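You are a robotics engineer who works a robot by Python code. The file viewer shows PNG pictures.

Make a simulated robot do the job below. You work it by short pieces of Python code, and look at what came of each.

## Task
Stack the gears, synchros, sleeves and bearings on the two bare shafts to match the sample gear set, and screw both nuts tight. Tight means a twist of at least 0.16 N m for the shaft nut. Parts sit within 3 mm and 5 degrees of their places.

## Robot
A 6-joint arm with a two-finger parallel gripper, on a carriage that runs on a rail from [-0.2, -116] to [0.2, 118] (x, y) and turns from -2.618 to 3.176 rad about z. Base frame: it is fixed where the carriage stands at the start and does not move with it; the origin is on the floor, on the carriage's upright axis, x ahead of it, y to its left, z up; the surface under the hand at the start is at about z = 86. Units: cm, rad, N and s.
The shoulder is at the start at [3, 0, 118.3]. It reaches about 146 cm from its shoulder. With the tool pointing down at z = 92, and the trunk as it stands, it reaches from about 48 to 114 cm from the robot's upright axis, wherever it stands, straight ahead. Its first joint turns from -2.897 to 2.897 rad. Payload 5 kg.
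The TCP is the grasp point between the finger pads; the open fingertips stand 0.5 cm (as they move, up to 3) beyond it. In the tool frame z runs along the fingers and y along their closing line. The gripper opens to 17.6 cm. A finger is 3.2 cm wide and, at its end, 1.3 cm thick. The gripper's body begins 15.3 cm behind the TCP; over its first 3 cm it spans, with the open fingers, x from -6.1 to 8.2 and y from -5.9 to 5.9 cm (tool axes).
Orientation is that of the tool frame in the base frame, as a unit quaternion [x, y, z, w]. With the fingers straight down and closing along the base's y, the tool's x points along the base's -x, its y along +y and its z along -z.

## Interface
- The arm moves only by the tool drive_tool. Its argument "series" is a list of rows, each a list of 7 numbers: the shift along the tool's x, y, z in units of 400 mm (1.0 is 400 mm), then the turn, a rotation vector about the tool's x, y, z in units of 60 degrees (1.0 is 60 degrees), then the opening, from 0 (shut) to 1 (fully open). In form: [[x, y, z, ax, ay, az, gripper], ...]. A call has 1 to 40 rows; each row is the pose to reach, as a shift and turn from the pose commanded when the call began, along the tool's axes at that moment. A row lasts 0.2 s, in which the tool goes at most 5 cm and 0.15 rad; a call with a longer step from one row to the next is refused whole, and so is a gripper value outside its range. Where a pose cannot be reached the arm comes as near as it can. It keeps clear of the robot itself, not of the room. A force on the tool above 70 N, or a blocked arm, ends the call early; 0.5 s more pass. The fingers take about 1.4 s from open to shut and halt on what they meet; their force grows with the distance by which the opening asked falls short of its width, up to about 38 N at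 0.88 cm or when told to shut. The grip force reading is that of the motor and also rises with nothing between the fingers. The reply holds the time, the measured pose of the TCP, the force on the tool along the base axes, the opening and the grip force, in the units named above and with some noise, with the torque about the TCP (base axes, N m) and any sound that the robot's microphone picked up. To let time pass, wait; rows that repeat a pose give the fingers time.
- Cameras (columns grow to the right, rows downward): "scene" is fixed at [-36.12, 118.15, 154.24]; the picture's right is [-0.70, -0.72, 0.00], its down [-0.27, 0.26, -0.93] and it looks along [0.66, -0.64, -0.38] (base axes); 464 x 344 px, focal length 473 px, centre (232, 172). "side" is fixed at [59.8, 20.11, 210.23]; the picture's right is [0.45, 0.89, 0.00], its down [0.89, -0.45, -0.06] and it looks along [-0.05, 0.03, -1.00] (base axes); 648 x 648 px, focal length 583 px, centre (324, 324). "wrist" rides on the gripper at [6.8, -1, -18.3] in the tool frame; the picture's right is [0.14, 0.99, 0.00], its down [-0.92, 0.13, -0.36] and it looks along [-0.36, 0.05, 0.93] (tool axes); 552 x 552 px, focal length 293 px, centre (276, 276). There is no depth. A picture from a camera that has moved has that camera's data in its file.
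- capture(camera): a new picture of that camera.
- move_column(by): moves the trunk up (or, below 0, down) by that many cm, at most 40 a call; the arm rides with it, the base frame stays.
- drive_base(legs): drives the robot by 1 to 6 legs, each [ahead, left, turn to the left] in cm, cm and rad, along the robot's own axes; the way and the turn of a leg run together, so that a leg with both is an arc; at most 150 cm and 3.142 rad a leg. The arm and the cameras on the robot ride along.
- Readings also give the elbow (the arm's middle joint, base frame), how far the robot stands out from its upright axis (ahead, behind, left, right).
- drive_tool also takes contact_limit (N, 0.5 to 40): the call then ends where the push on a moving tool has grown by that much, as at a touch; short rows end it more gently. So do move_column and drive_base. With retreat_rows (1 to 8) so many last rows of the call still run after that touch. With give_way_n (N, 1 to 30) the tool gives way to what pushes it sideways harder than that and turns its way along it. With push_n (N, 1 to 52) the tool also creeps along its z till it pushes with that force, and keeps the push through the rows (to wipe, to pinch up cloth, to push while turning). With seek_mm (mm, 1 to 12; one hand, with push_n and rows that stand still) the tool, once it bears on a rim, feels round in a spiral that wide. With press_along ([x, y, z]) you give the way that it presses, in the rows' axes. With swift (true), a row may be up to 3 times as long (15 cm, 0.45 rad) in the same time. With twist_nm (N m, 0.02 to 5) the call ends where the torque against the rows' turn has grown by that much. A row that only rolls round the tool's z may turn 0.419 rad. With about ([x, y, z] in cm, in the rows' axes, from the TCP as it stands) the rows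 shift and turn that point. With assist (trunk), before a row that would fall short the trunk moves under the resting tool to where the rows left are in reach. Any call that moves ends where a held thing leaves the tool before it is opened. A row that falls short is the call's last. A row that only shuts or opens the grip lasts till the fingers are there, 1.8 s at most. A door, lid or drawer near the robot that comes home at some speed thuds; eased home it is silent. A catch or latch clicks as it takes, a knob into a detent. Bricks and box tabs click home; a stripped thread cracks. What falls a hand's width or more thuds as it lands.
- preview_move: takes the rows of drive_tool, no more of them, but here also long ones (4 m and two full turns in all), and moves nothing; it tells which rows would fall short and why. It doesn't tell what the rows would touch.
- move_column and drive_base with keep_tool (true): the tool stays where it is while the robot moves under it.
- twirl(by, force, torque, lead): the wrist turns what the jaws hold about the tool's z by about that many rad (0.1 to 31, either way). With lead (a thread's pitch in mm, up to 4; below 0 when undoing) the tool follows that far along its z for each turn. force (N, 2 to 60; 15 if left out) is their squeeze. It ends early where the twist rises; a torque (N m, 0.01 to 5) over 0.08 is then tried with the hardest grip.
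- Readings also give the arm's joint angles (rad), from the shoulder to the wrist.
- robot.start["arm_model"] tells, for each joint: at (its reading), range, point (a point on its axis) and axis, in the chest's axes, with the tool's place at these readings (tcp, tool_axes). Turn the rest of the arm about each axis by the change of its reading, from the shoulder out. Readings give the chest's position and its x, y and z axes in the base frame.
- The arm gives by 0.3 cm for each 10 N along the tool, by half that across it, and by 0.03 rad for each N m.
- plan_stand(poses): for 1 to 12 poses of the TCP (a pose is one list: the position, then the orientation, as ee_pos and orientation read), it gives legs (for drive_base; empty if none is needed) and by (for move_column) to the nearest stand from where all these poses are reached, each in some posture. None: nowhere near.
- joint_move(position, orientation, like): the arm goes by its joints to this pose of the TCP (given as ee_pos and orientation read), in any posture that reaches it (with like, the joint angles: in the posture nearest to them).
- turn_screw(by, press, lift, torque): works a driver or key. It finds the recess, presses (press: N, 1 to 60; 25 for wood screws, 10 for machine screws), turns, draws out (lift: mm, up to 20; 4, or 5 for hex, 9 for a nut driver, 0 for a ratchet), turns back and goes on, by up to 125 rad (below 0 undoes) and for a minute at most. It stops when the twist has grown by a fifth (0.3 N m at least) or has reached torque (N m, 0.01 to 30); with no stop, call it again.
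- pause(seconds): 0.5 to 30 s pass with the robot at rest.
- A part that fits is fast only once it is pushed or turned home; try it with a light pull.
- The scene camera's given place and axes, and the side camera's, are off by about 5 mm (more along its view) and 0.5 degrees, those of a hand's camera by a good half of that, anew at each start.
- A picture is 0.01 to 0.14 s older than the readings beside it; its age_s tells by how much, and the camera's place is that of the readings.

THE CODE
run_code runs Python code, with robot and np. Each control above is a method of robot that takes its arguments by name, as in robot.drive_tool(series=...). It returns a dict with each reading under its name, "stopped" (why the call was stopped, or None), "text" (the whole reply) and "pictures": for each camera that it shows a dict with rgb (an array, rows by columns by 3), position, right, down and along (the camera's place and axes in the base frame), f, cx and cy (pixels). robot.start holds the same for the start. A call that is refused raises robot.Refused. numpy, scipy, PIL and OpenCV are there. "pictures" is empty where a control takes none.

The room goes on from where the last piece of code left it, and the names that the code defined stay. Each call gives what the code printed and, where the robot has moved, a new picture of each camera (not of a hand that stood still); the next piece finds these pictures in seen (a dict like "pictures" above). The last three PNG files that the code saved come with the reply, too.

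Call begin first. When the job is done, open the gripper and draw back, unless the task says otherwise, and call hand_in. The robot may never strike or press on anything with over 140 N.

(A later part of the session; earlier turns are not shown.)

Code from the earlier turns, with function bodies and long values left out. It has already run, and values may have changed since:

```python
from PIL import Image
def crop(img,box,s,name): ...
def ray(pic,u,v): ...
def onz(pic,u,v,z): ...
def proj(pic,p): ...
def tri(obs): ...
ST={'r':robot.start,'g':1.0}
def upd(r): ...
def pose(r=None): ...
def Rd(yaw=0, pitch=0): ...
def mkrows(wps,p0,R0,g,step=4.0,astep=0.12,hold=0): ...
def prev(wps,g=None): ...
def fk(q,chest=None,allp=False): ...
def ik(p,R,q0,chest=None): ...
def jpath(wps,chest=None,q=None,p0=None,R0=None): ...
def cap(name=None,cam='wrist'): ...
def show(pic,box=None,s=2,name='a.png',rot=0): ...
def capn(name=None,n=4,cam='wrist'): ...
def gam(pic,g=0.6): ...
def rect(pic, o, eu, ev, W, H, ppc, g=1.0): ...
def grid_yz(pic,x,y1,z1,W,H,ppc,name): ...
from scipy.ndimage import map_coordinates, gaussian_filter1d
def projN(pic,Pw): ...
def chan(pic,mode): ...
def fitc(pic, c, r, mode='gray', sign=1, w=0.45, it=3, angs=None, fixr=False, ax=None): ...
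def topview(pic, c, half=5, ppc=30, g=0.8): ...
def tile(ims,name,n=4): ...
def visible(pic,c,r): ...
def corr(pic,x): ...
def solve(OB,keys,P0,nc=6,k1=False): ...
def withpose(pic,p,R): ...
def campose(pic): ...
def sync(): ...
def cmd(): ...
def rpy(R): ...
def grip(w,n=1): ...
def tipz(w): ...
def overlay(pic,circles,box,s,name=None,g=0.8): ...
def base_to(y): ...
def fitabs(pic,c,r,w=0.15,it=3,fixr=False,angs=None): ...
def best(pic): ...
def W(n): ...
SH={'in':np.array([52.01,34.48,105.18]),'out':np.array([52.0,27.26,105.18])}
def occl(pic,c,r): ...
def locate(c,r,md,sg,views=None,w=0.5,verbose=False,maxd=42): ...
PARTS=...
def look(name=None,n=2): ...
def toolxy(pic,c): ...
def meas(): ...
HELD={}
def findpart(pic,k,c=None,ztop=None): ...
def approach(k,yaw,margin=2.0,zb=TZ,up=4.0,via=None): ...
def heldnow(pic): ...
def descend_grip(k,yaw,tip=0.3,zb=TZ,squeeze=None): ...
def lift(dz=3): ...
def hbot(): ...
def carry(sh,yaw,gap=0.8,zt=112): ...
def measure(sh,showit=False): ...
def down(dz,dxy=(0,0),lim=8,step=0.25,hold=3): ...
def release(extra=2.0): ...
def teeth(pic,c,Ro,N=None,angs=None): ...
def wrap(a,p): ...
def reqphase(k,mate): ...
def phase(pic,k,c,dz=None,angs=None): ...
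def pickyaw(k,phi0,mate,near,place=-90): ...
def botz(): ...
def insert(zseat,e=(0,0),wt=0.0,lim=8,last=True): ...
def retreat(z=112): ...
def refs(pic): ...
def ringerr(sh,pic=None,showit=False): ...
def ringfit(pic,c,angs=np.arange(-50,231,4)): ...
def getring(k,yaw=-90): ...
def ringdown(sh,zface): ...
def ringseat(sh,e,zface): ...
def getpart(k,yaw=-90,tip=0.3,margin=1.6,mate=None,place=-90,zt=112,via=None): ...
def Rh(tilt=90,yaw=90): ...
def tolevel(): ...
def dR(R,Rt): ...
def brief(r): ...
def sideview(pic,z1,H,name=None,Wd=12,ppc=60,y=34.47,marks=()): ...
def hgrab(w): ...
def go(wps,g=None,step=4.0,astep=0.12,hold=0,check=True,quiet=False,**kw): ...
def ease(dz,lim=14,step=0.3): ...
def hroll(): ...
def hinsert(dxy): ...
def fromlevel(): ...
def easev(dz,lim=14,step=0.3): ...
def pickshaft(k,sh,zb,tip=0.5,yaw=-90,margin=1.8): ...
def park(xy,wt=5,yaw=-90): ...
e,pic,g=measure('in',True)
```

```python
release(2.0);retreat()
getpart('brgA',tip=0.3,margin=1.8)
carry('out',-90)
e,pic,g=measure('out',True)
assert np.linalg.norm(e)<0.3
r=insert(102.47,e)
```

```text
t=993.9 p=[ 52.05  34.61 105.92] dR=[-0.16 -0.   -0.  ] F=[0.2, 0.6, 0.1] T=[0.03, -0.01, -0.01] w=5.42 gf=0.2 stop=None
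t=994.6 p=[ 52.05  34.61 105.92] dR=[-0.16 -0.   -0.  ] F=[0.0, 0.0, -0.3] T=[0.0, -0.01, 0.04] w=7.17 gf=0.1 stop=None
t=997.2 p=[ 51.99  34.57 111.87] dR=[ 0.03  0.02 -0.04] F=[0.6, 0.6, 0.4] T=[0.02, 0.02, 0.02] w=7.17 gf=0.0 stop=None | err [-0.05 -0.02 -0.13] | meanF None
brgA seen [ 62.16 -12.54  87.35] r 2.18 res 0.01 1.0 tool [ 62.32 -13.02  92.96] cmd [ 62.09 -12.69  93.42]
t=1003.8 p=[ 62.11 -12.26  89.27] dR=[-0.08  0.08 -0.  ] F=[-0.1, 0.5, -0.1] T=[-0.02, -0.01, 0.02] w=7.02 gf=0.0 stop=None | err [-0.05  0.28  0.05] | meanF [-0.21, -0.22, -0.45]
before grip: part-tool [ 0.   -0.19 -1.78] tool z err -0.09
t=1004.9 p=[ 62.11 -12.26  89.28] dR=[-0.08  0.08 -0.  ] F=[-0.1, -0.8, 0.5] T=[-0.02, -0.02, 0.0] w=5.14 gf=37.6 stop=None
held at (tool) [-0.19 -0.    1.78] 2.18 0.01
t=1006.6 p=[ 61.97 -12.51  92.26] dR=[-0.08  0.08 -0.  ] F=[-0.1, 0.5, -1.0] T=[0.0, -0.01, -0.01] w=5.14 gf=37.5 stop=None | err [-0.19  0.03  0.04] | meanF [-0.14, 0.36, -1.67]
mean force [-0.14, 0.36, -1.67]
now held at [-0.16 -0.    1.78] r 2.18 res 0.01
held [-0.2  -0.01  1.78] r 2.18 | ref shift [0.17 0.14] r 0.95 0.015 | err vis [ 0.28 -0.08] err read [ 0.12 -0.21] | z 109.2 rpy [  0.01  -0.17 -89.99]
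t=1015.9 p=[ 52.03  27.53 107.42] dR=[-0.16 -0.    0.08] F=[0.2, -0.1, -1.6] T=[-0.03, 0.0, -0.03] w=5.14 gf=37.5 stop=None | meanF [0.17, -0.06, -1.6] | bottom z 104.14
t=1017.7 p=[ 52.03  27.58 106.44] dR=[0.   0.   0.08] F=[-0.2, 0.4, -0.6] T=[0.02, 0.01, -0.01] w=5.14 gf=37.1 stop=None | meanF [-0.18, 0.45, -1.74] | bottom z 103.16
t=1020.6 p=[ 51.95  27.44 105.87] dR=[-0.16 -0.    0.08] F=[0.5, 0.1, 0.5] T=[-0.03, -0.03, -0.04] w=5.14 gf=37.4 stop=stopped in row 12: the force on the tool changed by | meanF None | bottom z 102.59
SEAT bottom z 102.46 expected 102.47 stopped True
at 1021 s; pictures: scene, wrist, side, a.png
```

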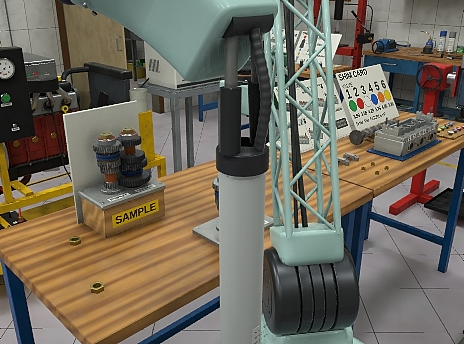

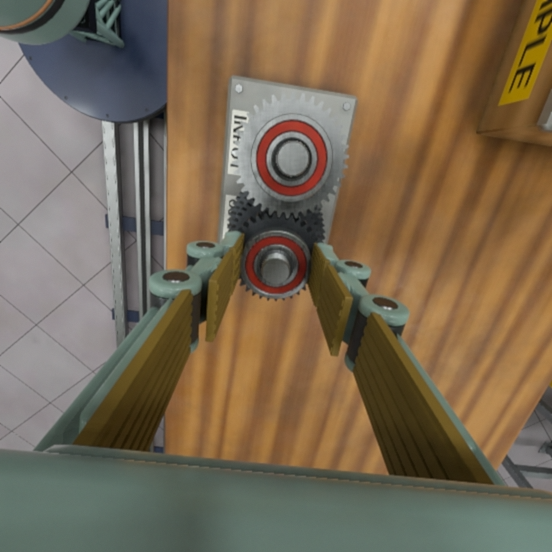

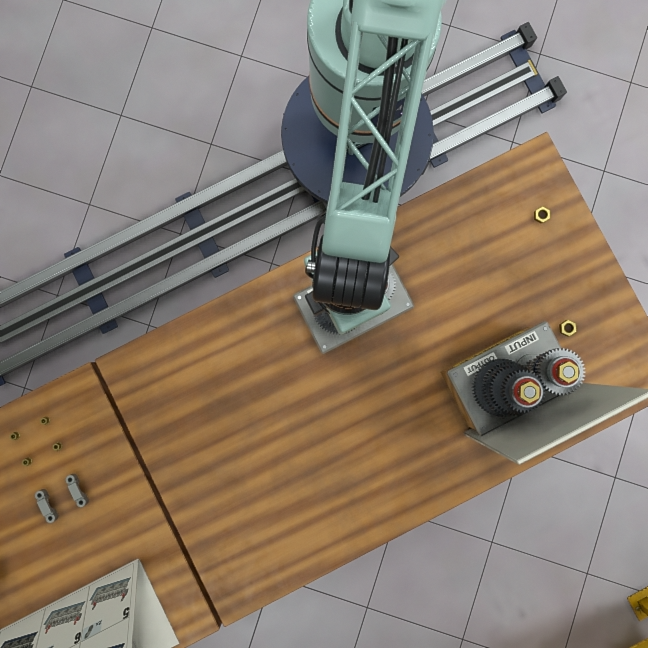

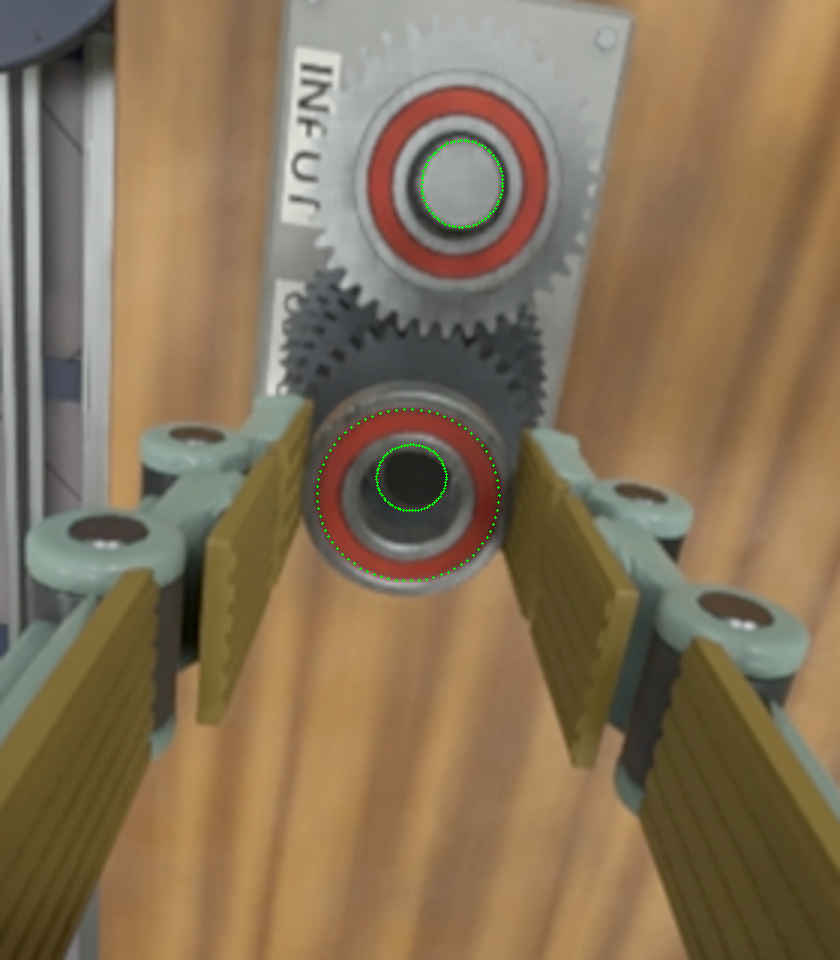

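```python
release(2.0);retreat()
pic=look('stack');show(gam(pic,0.8),(190,90,370,330),4,'b.png')
def hexphase(pic,c):
    a=np.asarray(pic['rgb'],float);th=np.radians(np.arange(0,360,1.0))
    def samp(r):
        U,V=projN(pic,np.array(c)+np.c_[np.cos(th),np.sin(th),0*th]*r)
        return np.stack([map_coordinates(a[...,i],[V-0.5,U-0.5],order=1) for i in range(3)],1)
    s=-np.linalg.norm((samp(1.55)+samp(1.62))/2-samp(1.28),axis=1)
    F=(s*np.exp(6j*th)).mean();return np.degrees(np.angle(F))/6,abs(F)   # direction of a corner
def seenut(k,via=None):
    pic=approach(k,-90,margin=2.4,via=(via or [])+[((*PARTS[k][0],112),Rd(-90))])
    f=findpart(pic,k);hp=hexphase(pic,f[0]);print('corner at',hp)
    Image.fromarray(topview(pic,f[0],2.5,120).astype(np.uint8)).save('a.png')
    # closing line is at yaw+90; flats face corner+30
    return -90+wrap(hp[0]+30-90+90,60)
yw=seenut('nutA');print('yaw',yw)
```

```text
t=1021.1 p=[ 51.95  27.44 105.87] dR=[-0.16 -0.    0.08] F=[-0.5, 0.1, 0.0] T=[-0.02, 0.01, 0.0] w=5.48 gf=0.3 stop=None
t=1022.1 p=[ 51.95  27.44 105.87] dR=[-0.16 -0.    0.08] F=[0.6, 0.2, 1.0] T=[0.02, 0.01, 0.0] w=7.17 gf=0.0 stop=None
t=1024.8 p=[ 52.12  27.47 111.98] dR=[ 0.03 -0.1  -0.04] F=[-0.2, 0.0, -0.4] T=[0.07, -0.03, 0.03] w=7.17 gf=0.1 stop=None | err [ 0.14  0.01 -0.02] | meanF None
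nutA seen [53.95 75.37 86.95] r 1.04 res 0.009 1.0 tool [54.29 75.26 92.96] cmd [53.82 75.38 93.05]
corner at (np.float64(-26.615837130789487), np.float64(22.67749400052727))
yaw -86.61583713078949
at 1029 s; pictures: scene, wrist, side, b.png, a.png
```

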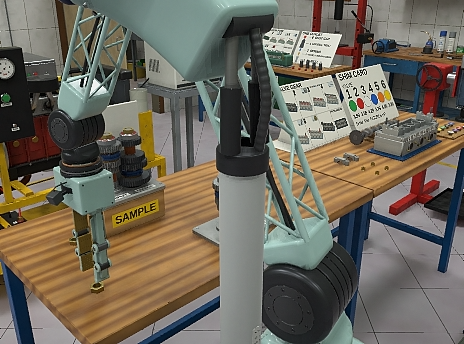

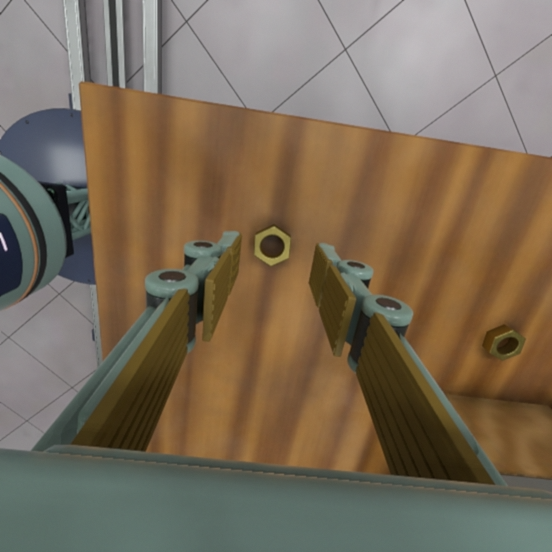

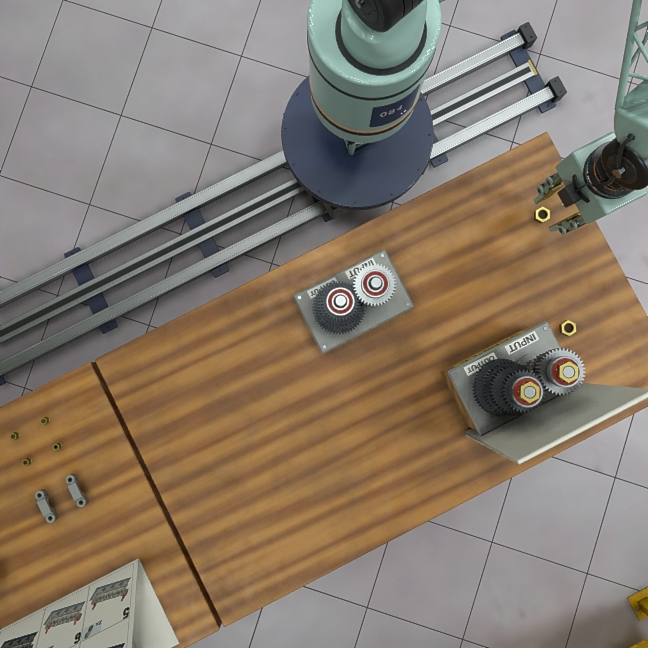

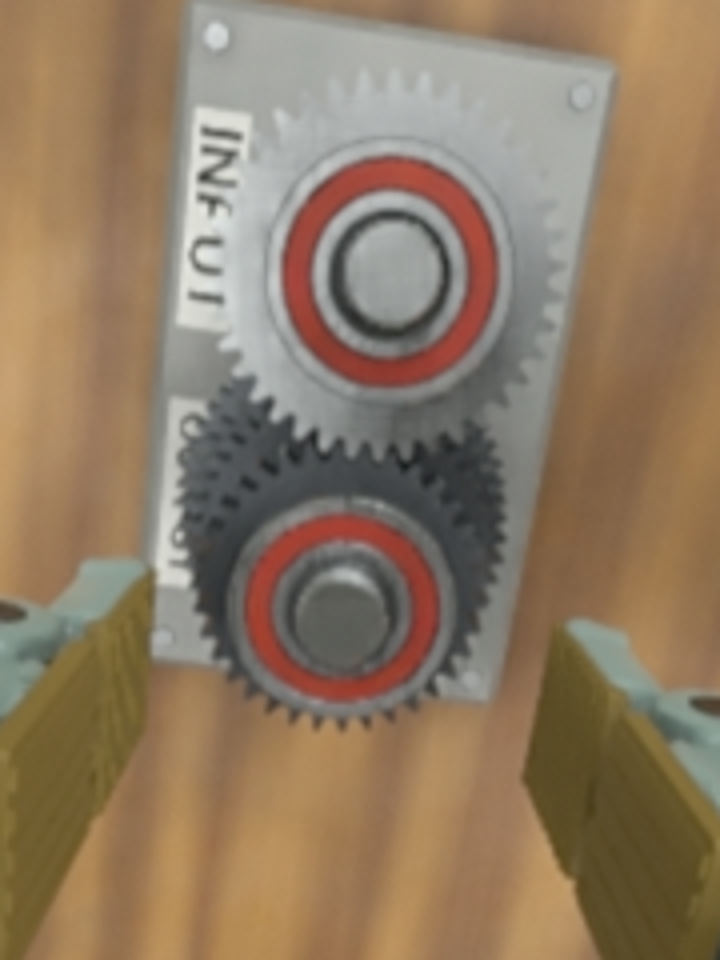

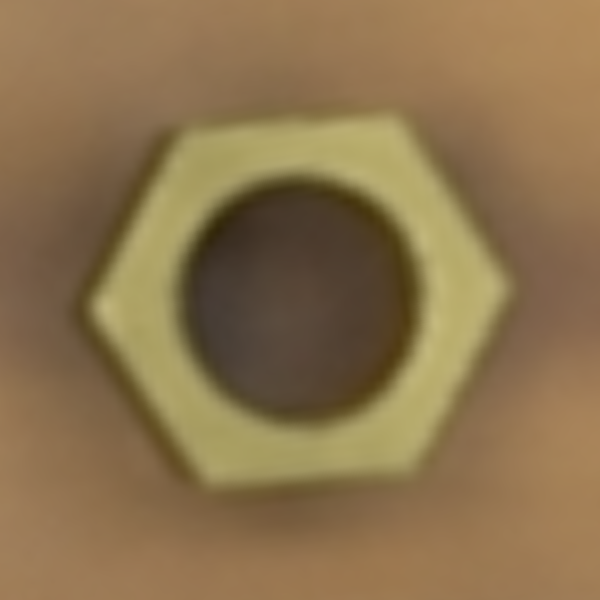

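```python
def getnut(k,yw):
    xy,h,D=PARTS[k];z=tipz(3)+0.3
    go([(cmd()[0],Rd(yw))],quiet=True,check=False)
    r=go([((*xy,z),Rd(yw))],step=0.5,hold=2,contact_limit=4,check=False);assert not r['stopped']
    for i in range(6):
        pic=look('pre');f=findpart(pic,k);p,R=best(pic);d=f[0]-p;t=R.inv().apply(d);print('part-tool',t.round(2),'z err',round(p[2]-z,2))
        if abs(t[0])<0.04 and abs(t[1])<0.15 and abs(p[2]-z)<0.13: break
        go([(cmd()[0]+np.r_[d[:2],z-p[2]]*0.5+(0,0,0.011),None)],hold=2,check=False,quiet=True)
    grip(1.2,3)
    pic=look('held');p,R=best(pic);f=findpart(pic,k)
    HELD.update(k=k,t=R.inv().apply(f[0]-p));print('held',HELD['t'].round(2),round(f[1],2))
    pic=lift();show(gam(pic,0.8),(230,210,320,300),8,'b.png')
getnut('nutA',yw)
carry('in',-90,gap=0.6)
e,pic,g=measure('in',True)
```

```text
t=1031.6 p=[53.83 75.59 89.38] dR=[ 0.16  0.   -0.31] F=[0.2, 0.2, -0.3] T=[-0.02, 0.04, -0.03] w=5.37 gf=0.0 stop=None | err [-0.12  0.22  0.13] | meanF [0.21, -0.16, -0.12]
part-tool [-0.25 -0.03  2.31] z err 0.01
part-tool [-0.11  0.01  2.35] z err 0.05
part-tool [-0.11  0.    2.35] z err 0.05
part-tool [-0.06 -0.06  2.43] z err 0.13
part-tool [0.05 0.03 2.23] z err -0.07
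part-tool [-0.04 -0.07  2.35] z err 0.05
t=1036.5 p=[53.97 75.33 89.41] dR=[ 0.16  0.   -0.31] F=[0.5, -0.1, 0.4] T=[0.02, -0.01, 0.0] w=3.01 gf=37.9 stop=None
held [-0.04 -0.04  2.34] 1.04
t=1038.2 p=[53.85 75.32 92.37] dR=[ 0.16  0.   -0.31] F=[-1.4, -0.5, -0.7] T=[0.0, -0.01, 0.0] w=3.01 gf=37.3 stop=None | err [-0.09  0.18  0.15] | meanF [-0.02, 0.15, -0.04]
mean force [-0.02, 0.15, -0.04]
now held at [-0.02 -0.03  2.34] r 1.06 res 0.02
held [-0.06  0.    2.34] r 1.04 | ref shift [ 0.06 -0.06] r 0.91 0.01 | err vis [ 0.14 -0.01] err read [0.08 0.05] | z 109.18 rpy [  0.12   0.13 -90.07]
at 1044 s; pictures: scene, wrist, side, b.png, a.png
```

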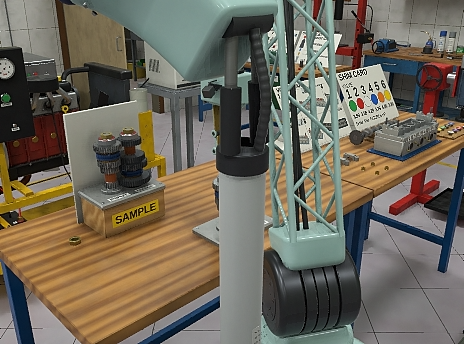

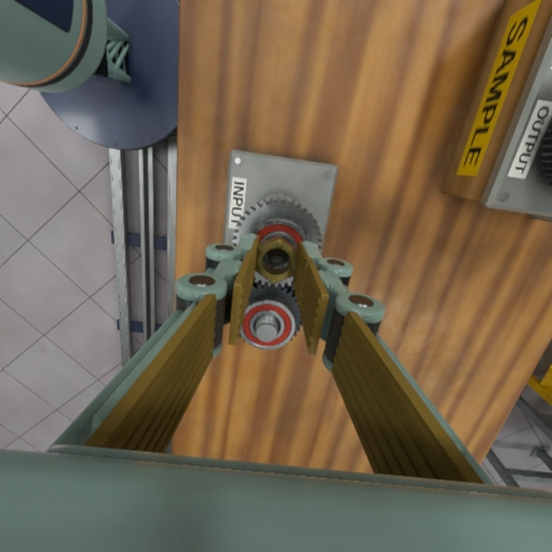

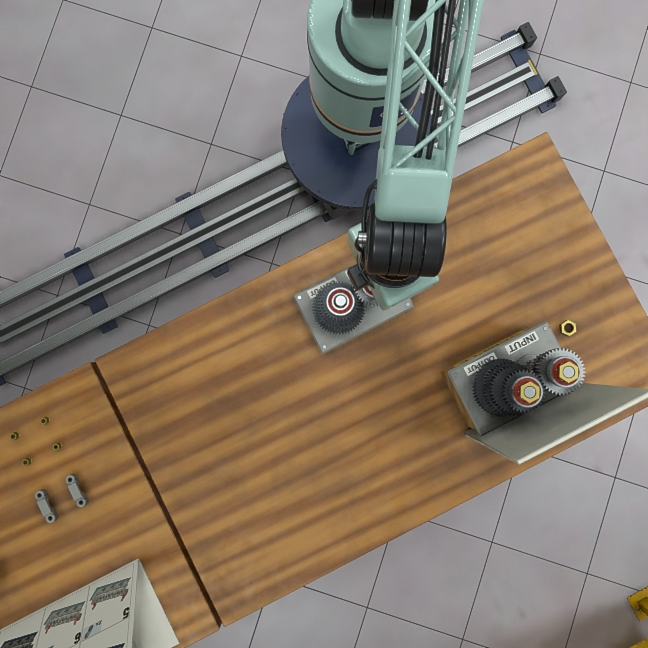

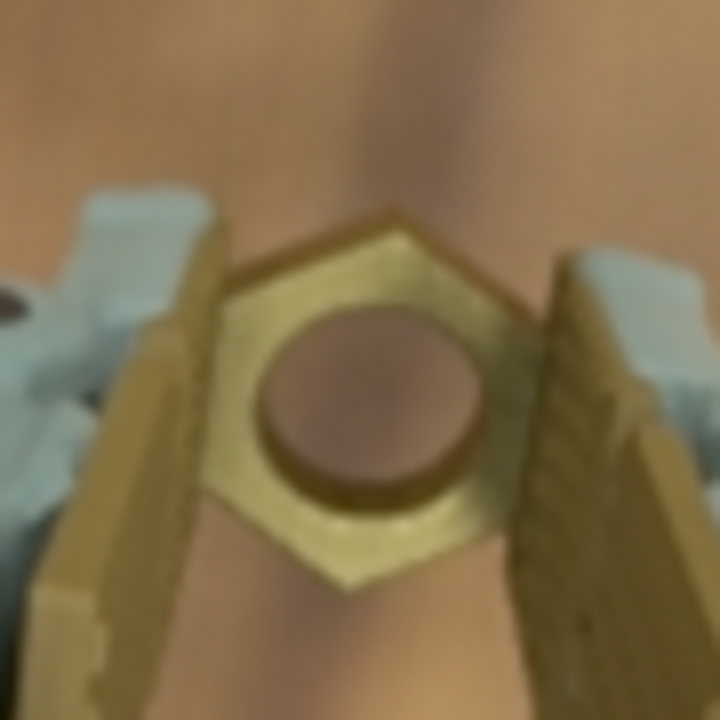

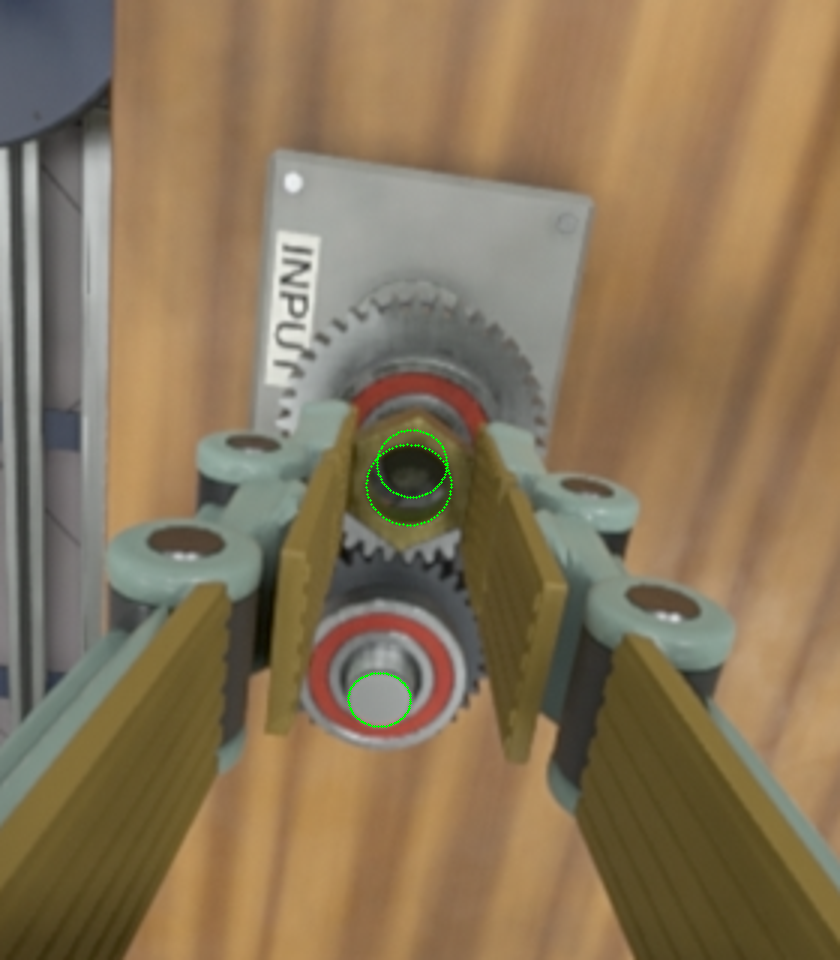

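```python
r=down(1.6,(0.08,0.0),lim=3,step=0.05)
e,pic,g=measure('in',True);print('bottom',best(pic)[0][2]-hbot());print(r['text'])
show(gam(pic,0.7),(230,210,320,300),8,'b.png')
```

```text
t=1048.2 p=[ 52.01  34.78 108.62] dR=[ 0.16 -0.16 -0.  ] F=[-0.1, -0.4, -0.1] T=[0.03, 0.03, 0.03] w=3.01 gf=38.0 stop=stopped in row 18: the force on the tool changed by | meanF None | bottom z 105.18
held [-0.09 -0.08  2.34] r 1.03 | ref shift [ 0.06 -0.03] r 0.91 0.01 | err vis [ 0.14 -0.15] err read [ 0.08 -0.13] | z 108.52 rpy [  0.11   0.14 -90.07]
bottom 105.07954426337037
clock: 1048.2
ee_pos: [52.01, 34.78, 108.62]
orientation: [0.707, 0.707, 0.002, 0.0]
wrist_force: [-0.1, -0.4, -0.1]
torque: [0.03, 0.03, 0.03]
gripper_width: 3.01
grip_force: 38.0
joint angles: [0.531, 0.204, 0.0, 2.073, 0.003, 0.866, 1.045]
elbow: [18.24, 53.7, 169.09]
joints allow a turn about the tool's z of: [1.92, -4.014]
trunk travel left (down, up): [-3.1, 31.9]
robot x, y, heading: [0.13, 62.77, 0.012]
stands out: [58.6, 24.7, 78.4, 201.8]
chest position: [0.13, 62.63, 106.31]
chest axes: [[1.0, 0.0083, 0.0], [-0.0083, 1.0, 0.0], [0.0, 0.0, 1.0]]
stopped in row 18: the force on the tool changed by as much as was asked; the commanded pose now lies on the row's line, as far along as the tool got
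at 1048 s; pictures: scene, wrist, side, a.png, b.png
```

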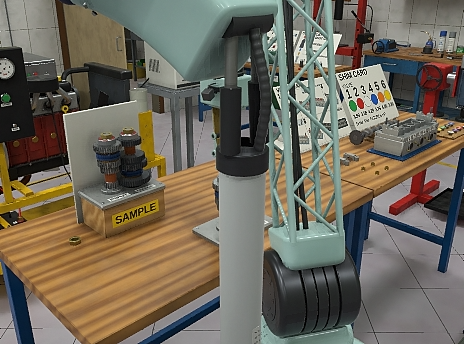

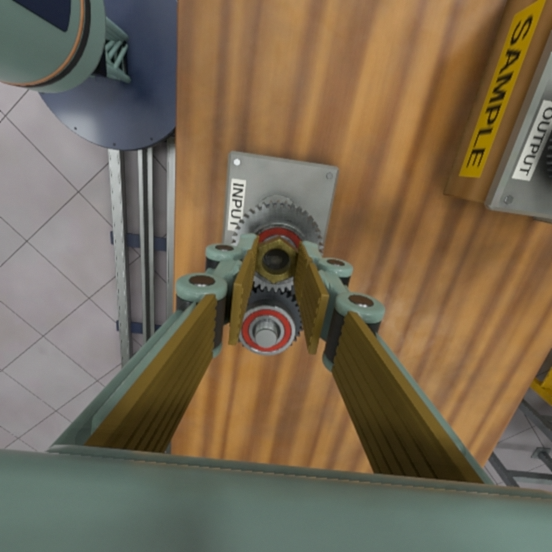

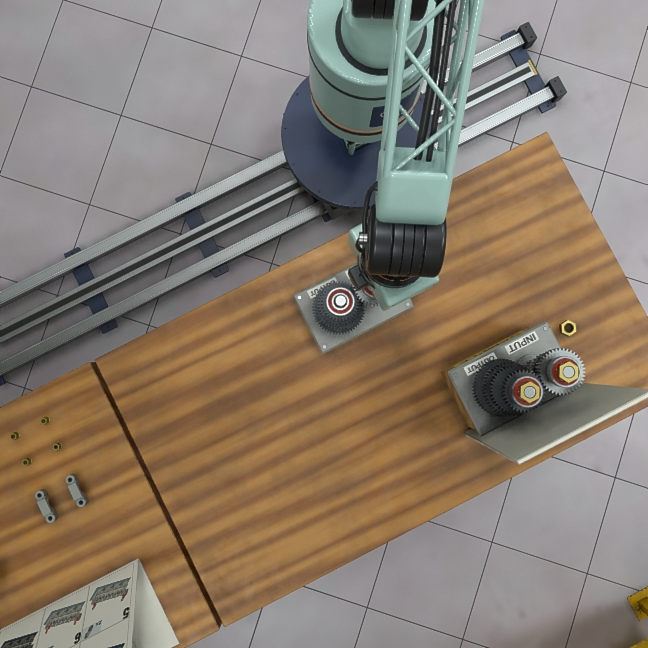

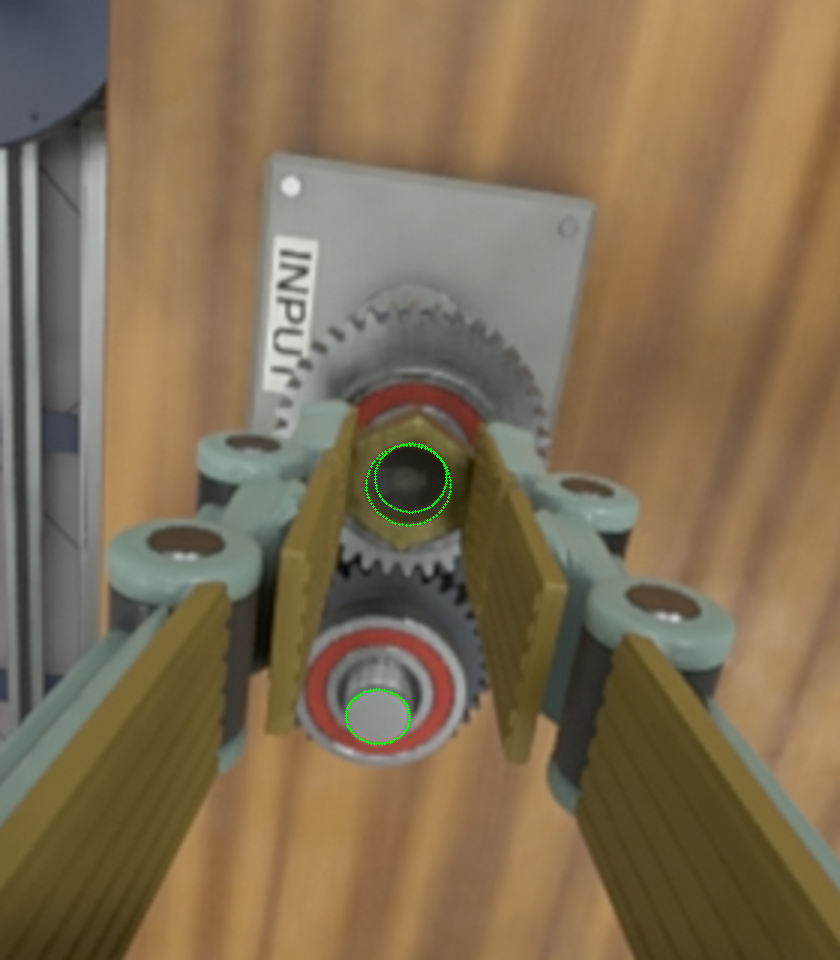

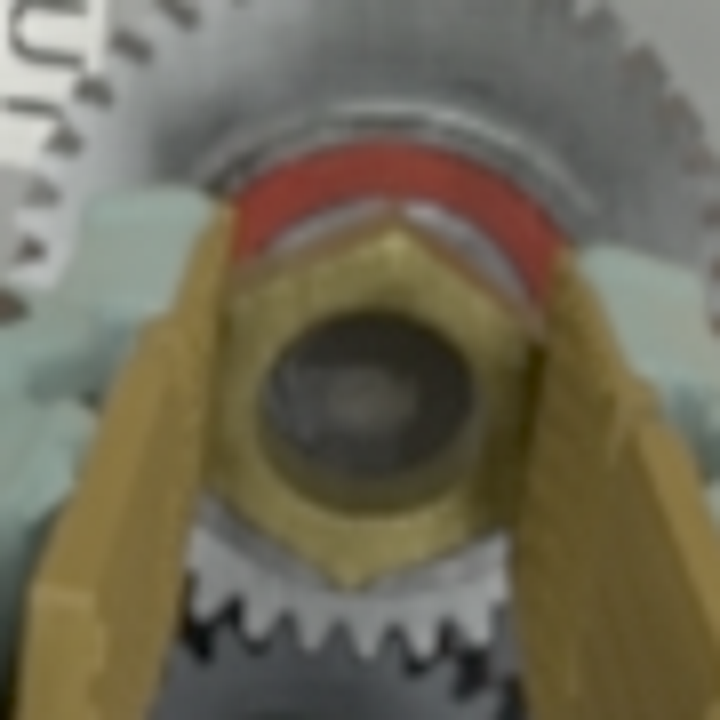

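```python
HELD['t']=np.array([-0.03,-0.03,2.34])
def nuterr(sh):
    pic=look('al');p,R=best(pic);c=p+R.apply(HELD['t']);ot='in' if sh=='out' else 'out'
    g=fitabs(pic,SH[ot],0.92,w=0.22,fixr=True);g=fitabs(pic,g[0],0.92,w=0.1)
    e=(SH[sh]+g[0]-SH[ot]-c)[:2];er=(SH[sh]-c)[:2]
    print('  err vis',e.round(2),'read',er.round(2),'bottom',round(p[2]-hbot(),2),'ref r',round(g[1],2));return 0.75*e+0.25*er,p[2]-hbot()
def setnut(sh,n=5):
    e,zb=nuterr(sh)
    for i in range(n):
        if np.linalg.norm(e)<0.07 and zb<105.3: break
        go([(cmd()[0]+(0,0,0.4),None),(cmd()[0]+(*(0.75*e),0.4),None)],step=0.2,hold=1,check=False,quiet=True)
        r=down(1.2,lim=3,step=0.05)
        e,zb=nuterr(sh)
        if zb<104.9: break
    return e,zb
setnut('in')
show(gam(W('al'),0.7),(230,210,320,300),8,'b.png')
```

```text
err vis [ 0.1  -0.22] read [ 0.04 -0.19] bottom 105.08 ref r 0.91
t=1053.8 p=[ 52.08  34.49 108.1 ] dR=[ 0.24 -0.08 -0.  ] F=[-0.2, 1.0, 0.2] T=[0.11, 0.04, 0.03] w=3.01 gf=37.7 stop=stopped in row 20: the force on the tool changed by a | meanF None | bottom z 104.66
  err vis [-0.04 -0.01] read [-0.04  0.06] bottom 104.56 ref r 0.9
at 1054 s; pictures: scene, wrist, side, b.png
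```

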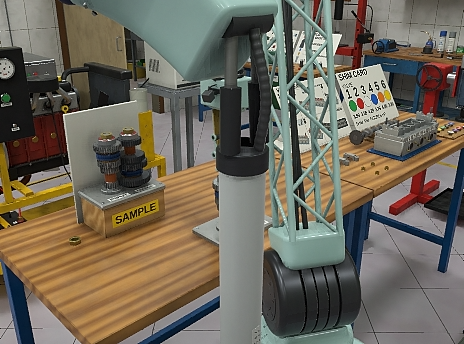

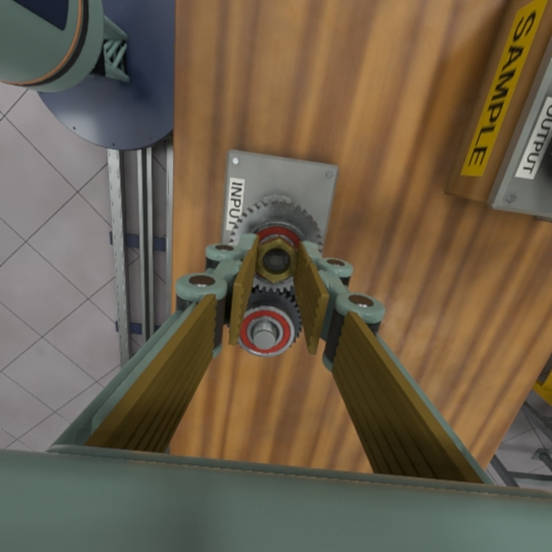

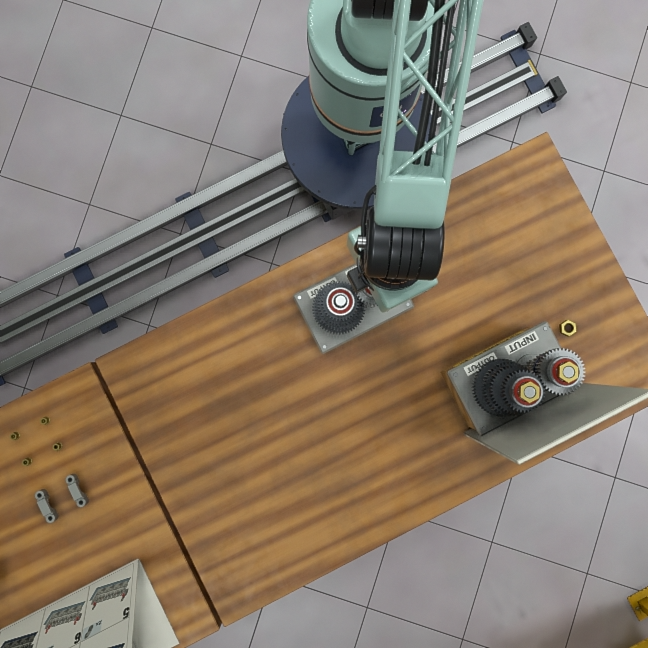

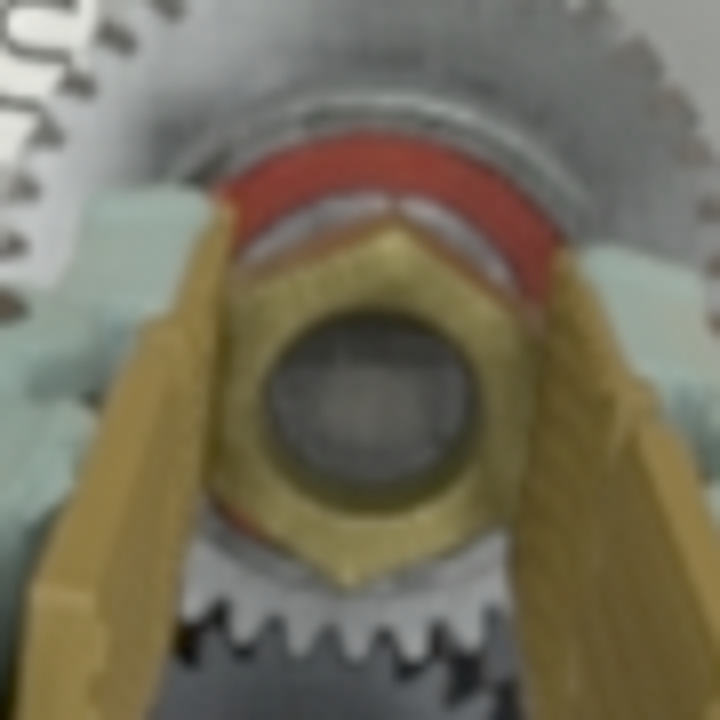

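```python
r=upd(robot.twirl(by=6.3,force=20,torque=0.3,lead=1.5));print(r['text'])
sync();pic=look('n1');print(best(pic)[0],rpy(best(pic)[1]));show(gam(pic,0.7),(220,200,330,310),8,'b.png')
```

```text
clock: 1079.5
ee_pos: [51.96, 34.6, 108.1]
orientation: [0.715, 0.7, 0.006, 0.001]
wrist_force: [0.0, 0.4, 0.0]
mean force: [-0.18, 0.03, -0.08]
torque: [0.02, -0.02, -0.02]
gripper_width: 4.52
grip_force: 0.0
joint angles: [0.538, 0.211, 0.0, 2.08, 0.016, 0.846, 1.054]
elbow: [18.36, 53.65, 169.0]
trunk travel left (down, up): [-3.1, 31.9]
robot x, y, heading: [0.13, 62.77, 0.012]
stands out: [58.5, 24.7, 78.4, 201.8]
chest position: [0.13, 62.63, 106.31]
chest axes: [[1.0, 0.0083, 0.0], [-0.0083, 1.0, 0.0], [0.0, 0.0, 1.0]]
fingers rolled: 6.301
strokes: 4
[ 52.02546371  34.50513147 107.96713144] [  0.55335477   0.39834273 -91.31107161]
at 1080 s; pictures: scene, wrist, side, b.png
```

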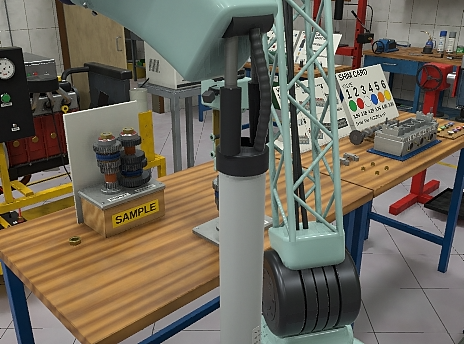

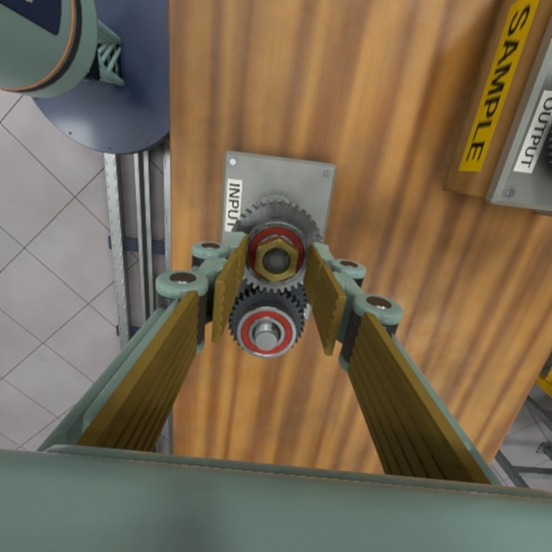

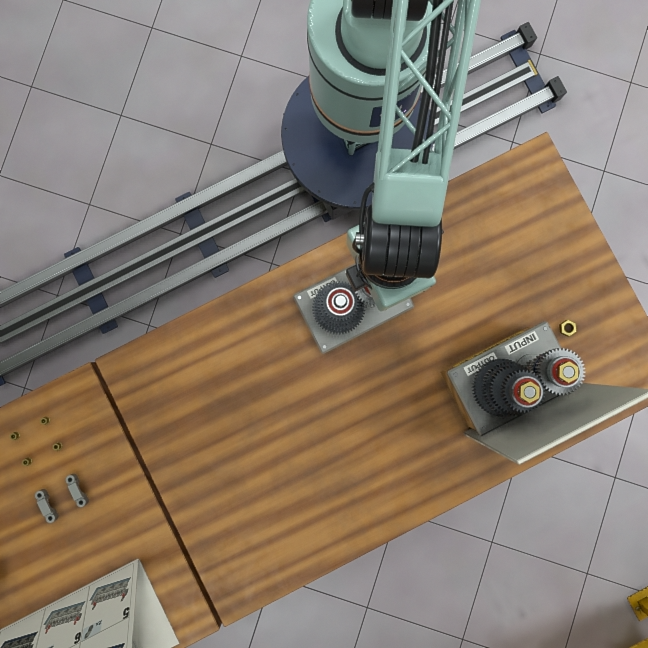

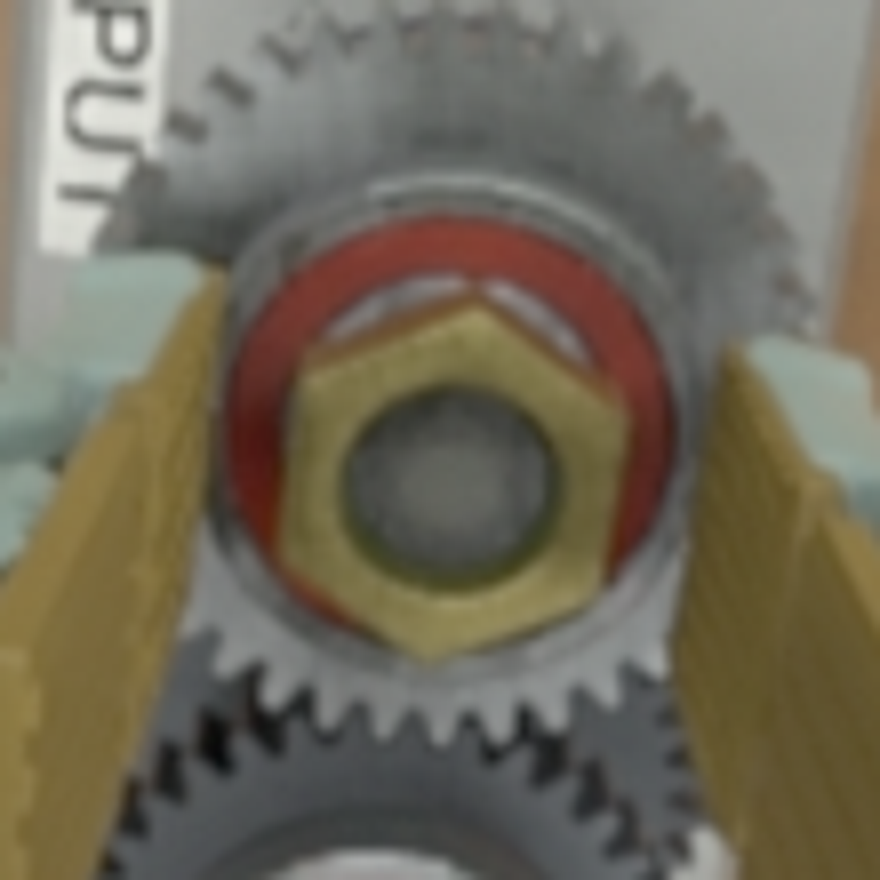

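```python
go([((52.03,34.5,107.85),Rd(-91))],hold=2,check=False,contact_limit=4)
r=upd(robot.twirl(by=31,force=20,torque=0.3,lead=1.5));print(r['text'])
sync();pic=look('n1');print(best(pic)[0],rpy(best(pic)[1]));show(gam(pic,0.7),(220,200,330,310),8,'b.png')
```

```text
t=1080.5 p=[ 52.01  34.61 107.84] dR=[0. 0. 0.] F=[0.9, -0.9, 0.0] T=[0.0, 0.0, -0.03] w=3.01 gf=38.1 stop=stopped in row 3: the force on the tool changed by as much a | err [-0.02  0.11 -0.01] | meanF [-0.28, -0.67, 0.54]
clock: 1153.9
ee_pos: [52.13, 34.51, 107.31]
orientation: [0.271, 0.962, 0.005, 0.006]
wrist_force: [0.4, -1.1, 0.0]
mean force: [0.01, 0.06, -0.19]
torque: [-0.01, 0.0, 0.0]
gripper_width: 4.53
grip_force: 0.2
joint angles: [0.539, 0.216, 0.0, 2.091, 0.019, 0.826, 0.005]
elbow: [18.67, 53.57, 168.69]
trunk travel left (down, up): [-3.1, 31.9]
robot x, y, heading: [0.13, 62.77, 0.012]
stands out: [58.3, 24.7, 78.4, 201.8]
chest position: [0.13, 62.63, 106.31]
chest axes: [[1.0, 0.0083, 0.0], [-0.0083, 1.0, 0.0], [0.0, 0.0, 1.0]]
fingers rolled: 18.692
strokes: 9
stopped: the twist at the wrist rose to the torque asked for
[ 52.15795409  34.50375101 107.20565371] [  0.73830869  -0.53409892 -31.53730785]
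at 1154 s; pictures: scene, wrist, side, b.png
```

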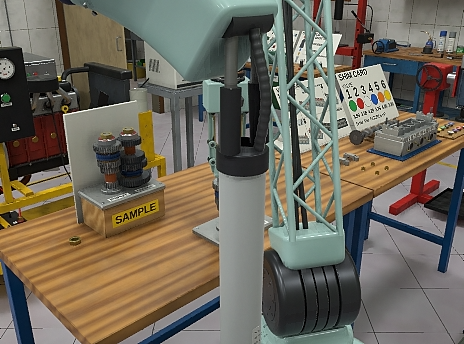

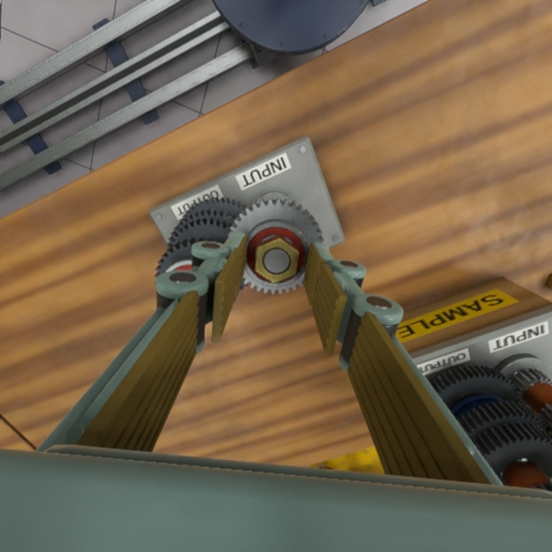

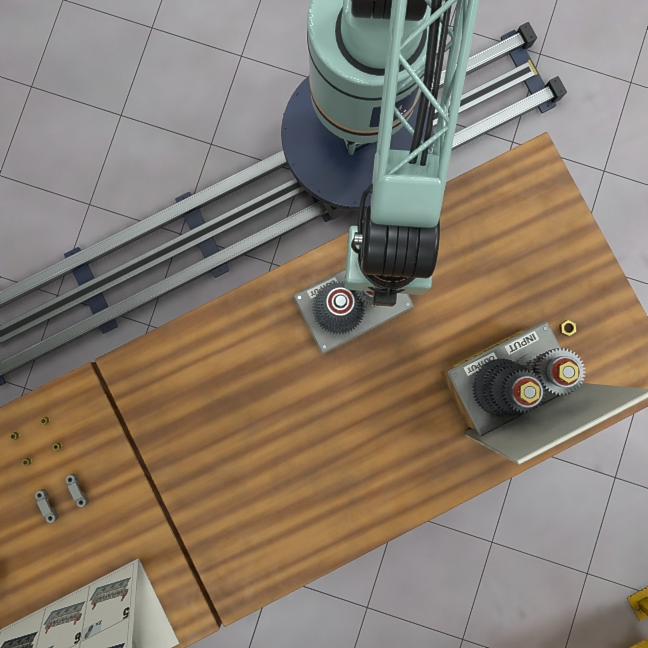

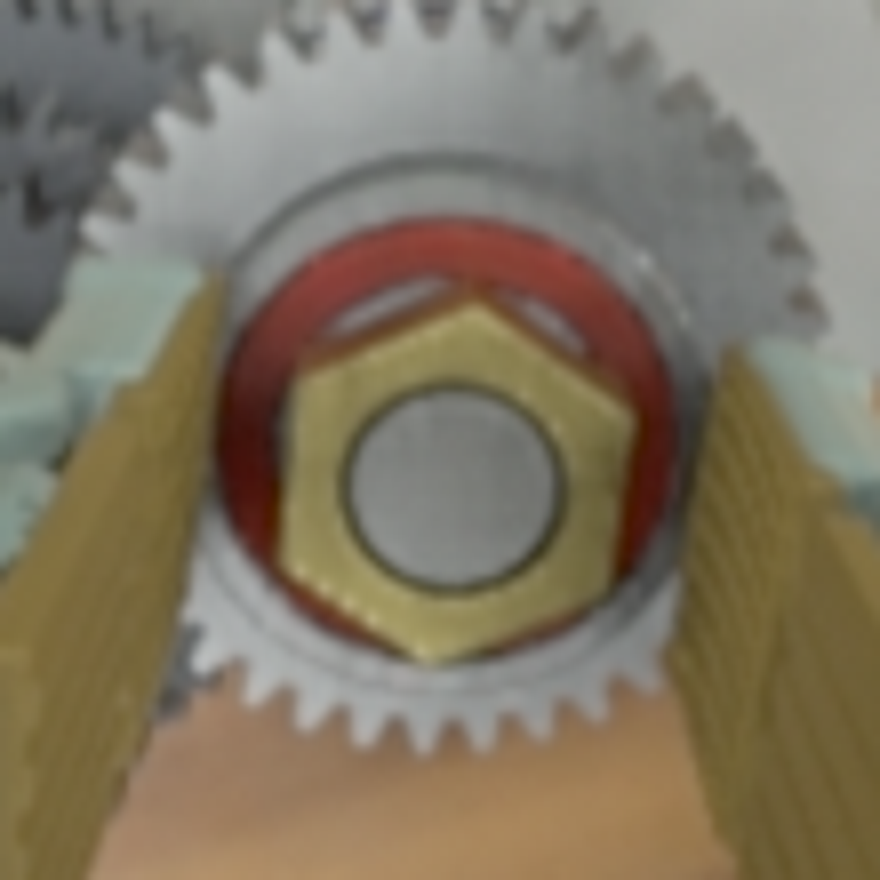

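```python
def checktight(sh,target=0.3,z=107.42):
    ST['g']=4.6/17.6;sync()
    pic=look();p,R=best(pic);f=findpart(pic,'nutA',SH[sh],105.1);h0=hexphase(pic,f[0]);y0=rpy(R)[2]
    yw=y0+wrap(h0[0]+30-90-y0,60);print('corner',h0,'tool yaw',y0,'->',yw,'nut-tool',(f[0]-p).round(2))
    go([((*(cmd()[0][:2]+0.7*(f[0]-p)[:2]),z),Rd(yw))],hold=2,check=False)
    grip(0,3);a=0
    for i in range(25):
        r=upd(robot.drive_tool(series=[[0,0,0,0,0,0.012/(np.pi/3),0]]*4));a+=0.012
        tz=np.mean([upd(robot.pause(seconds=0.5))['torque'][2] for j in range(2)])
        print(round(a,3),round(tz,3),ST['r']['gripper_width'],ST['r']['wrist_force'],[l for l in r['text'].split('\n') if 'sound' in l or 'heard' in l])
        if abs(tz)>=target: break
    upd(robot.drive_tool(series=[[0,0,0,0,0,-0.012/(np.pi/3),0]]*2))
    grip(3.4,2);grip(5,2);sync()
    pic=look();f=findpart(pic,'nutA',SH[sh],105.1);print('corner after',hexphase(pic,f[0]));show(gam(pic,0.7),(220,200,330,310),8,'b.png')
checktight('in')
```

```text
corner (np.float64(-29.11664654933959), np.float64(13.485837942714126)) tool yaw -31.53730785092085 -> -29.11664654933959 nut-tool [-0.08  0.04 -2.11]
t=1154.6 p=[ 52.15  34.48 107.52] dR=[ 0.11 -0.03 -0.07] F=[0.4, 0.2, 0.5] T=[0.03, -0.02, 0.01] w=4.53 gf=0.1 stop=None | err [ 0.13 -0.07  0.1 ] | meanF [0.01, -0.3, -0.14]
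t=1155.8 p=[ 52.16  34.51 107.51] dR=[ 0.11 -0.03 -0.07] F=[0.8, 1.7, 0.6] T=[0.0, -0.03, -0.15] w=3.0 gf=37.4 stop=None
0.012 0.125 3.0 [1.2, -0.3, 1.1] []
0.024 0.33 3.0 [-0.1, -0.2, -0.3] []
t=1161.2 p=[ 52.17  34.51 107.51] dR=[ 0.14  0.08 -0.79] F=[0.4, -0.5, -0.5] T=[0.02, 0.0, -0.02] w=3.4 gf=0.0 stop=None
t=1162.2 p=[ 52.17  34.51 107.51] dR=[ 0.14  0.08 -0.79] F=[-0.2, 0.5, -0.5] T=[0.0, 0.06, -0.01] w=4.96 gf=0.0 stop=None
corner after (np.float64(-29.697833542539584), np.float64(14.223616533730336))
at 1162 s; pictures: scene, wrist, side, b.png
```

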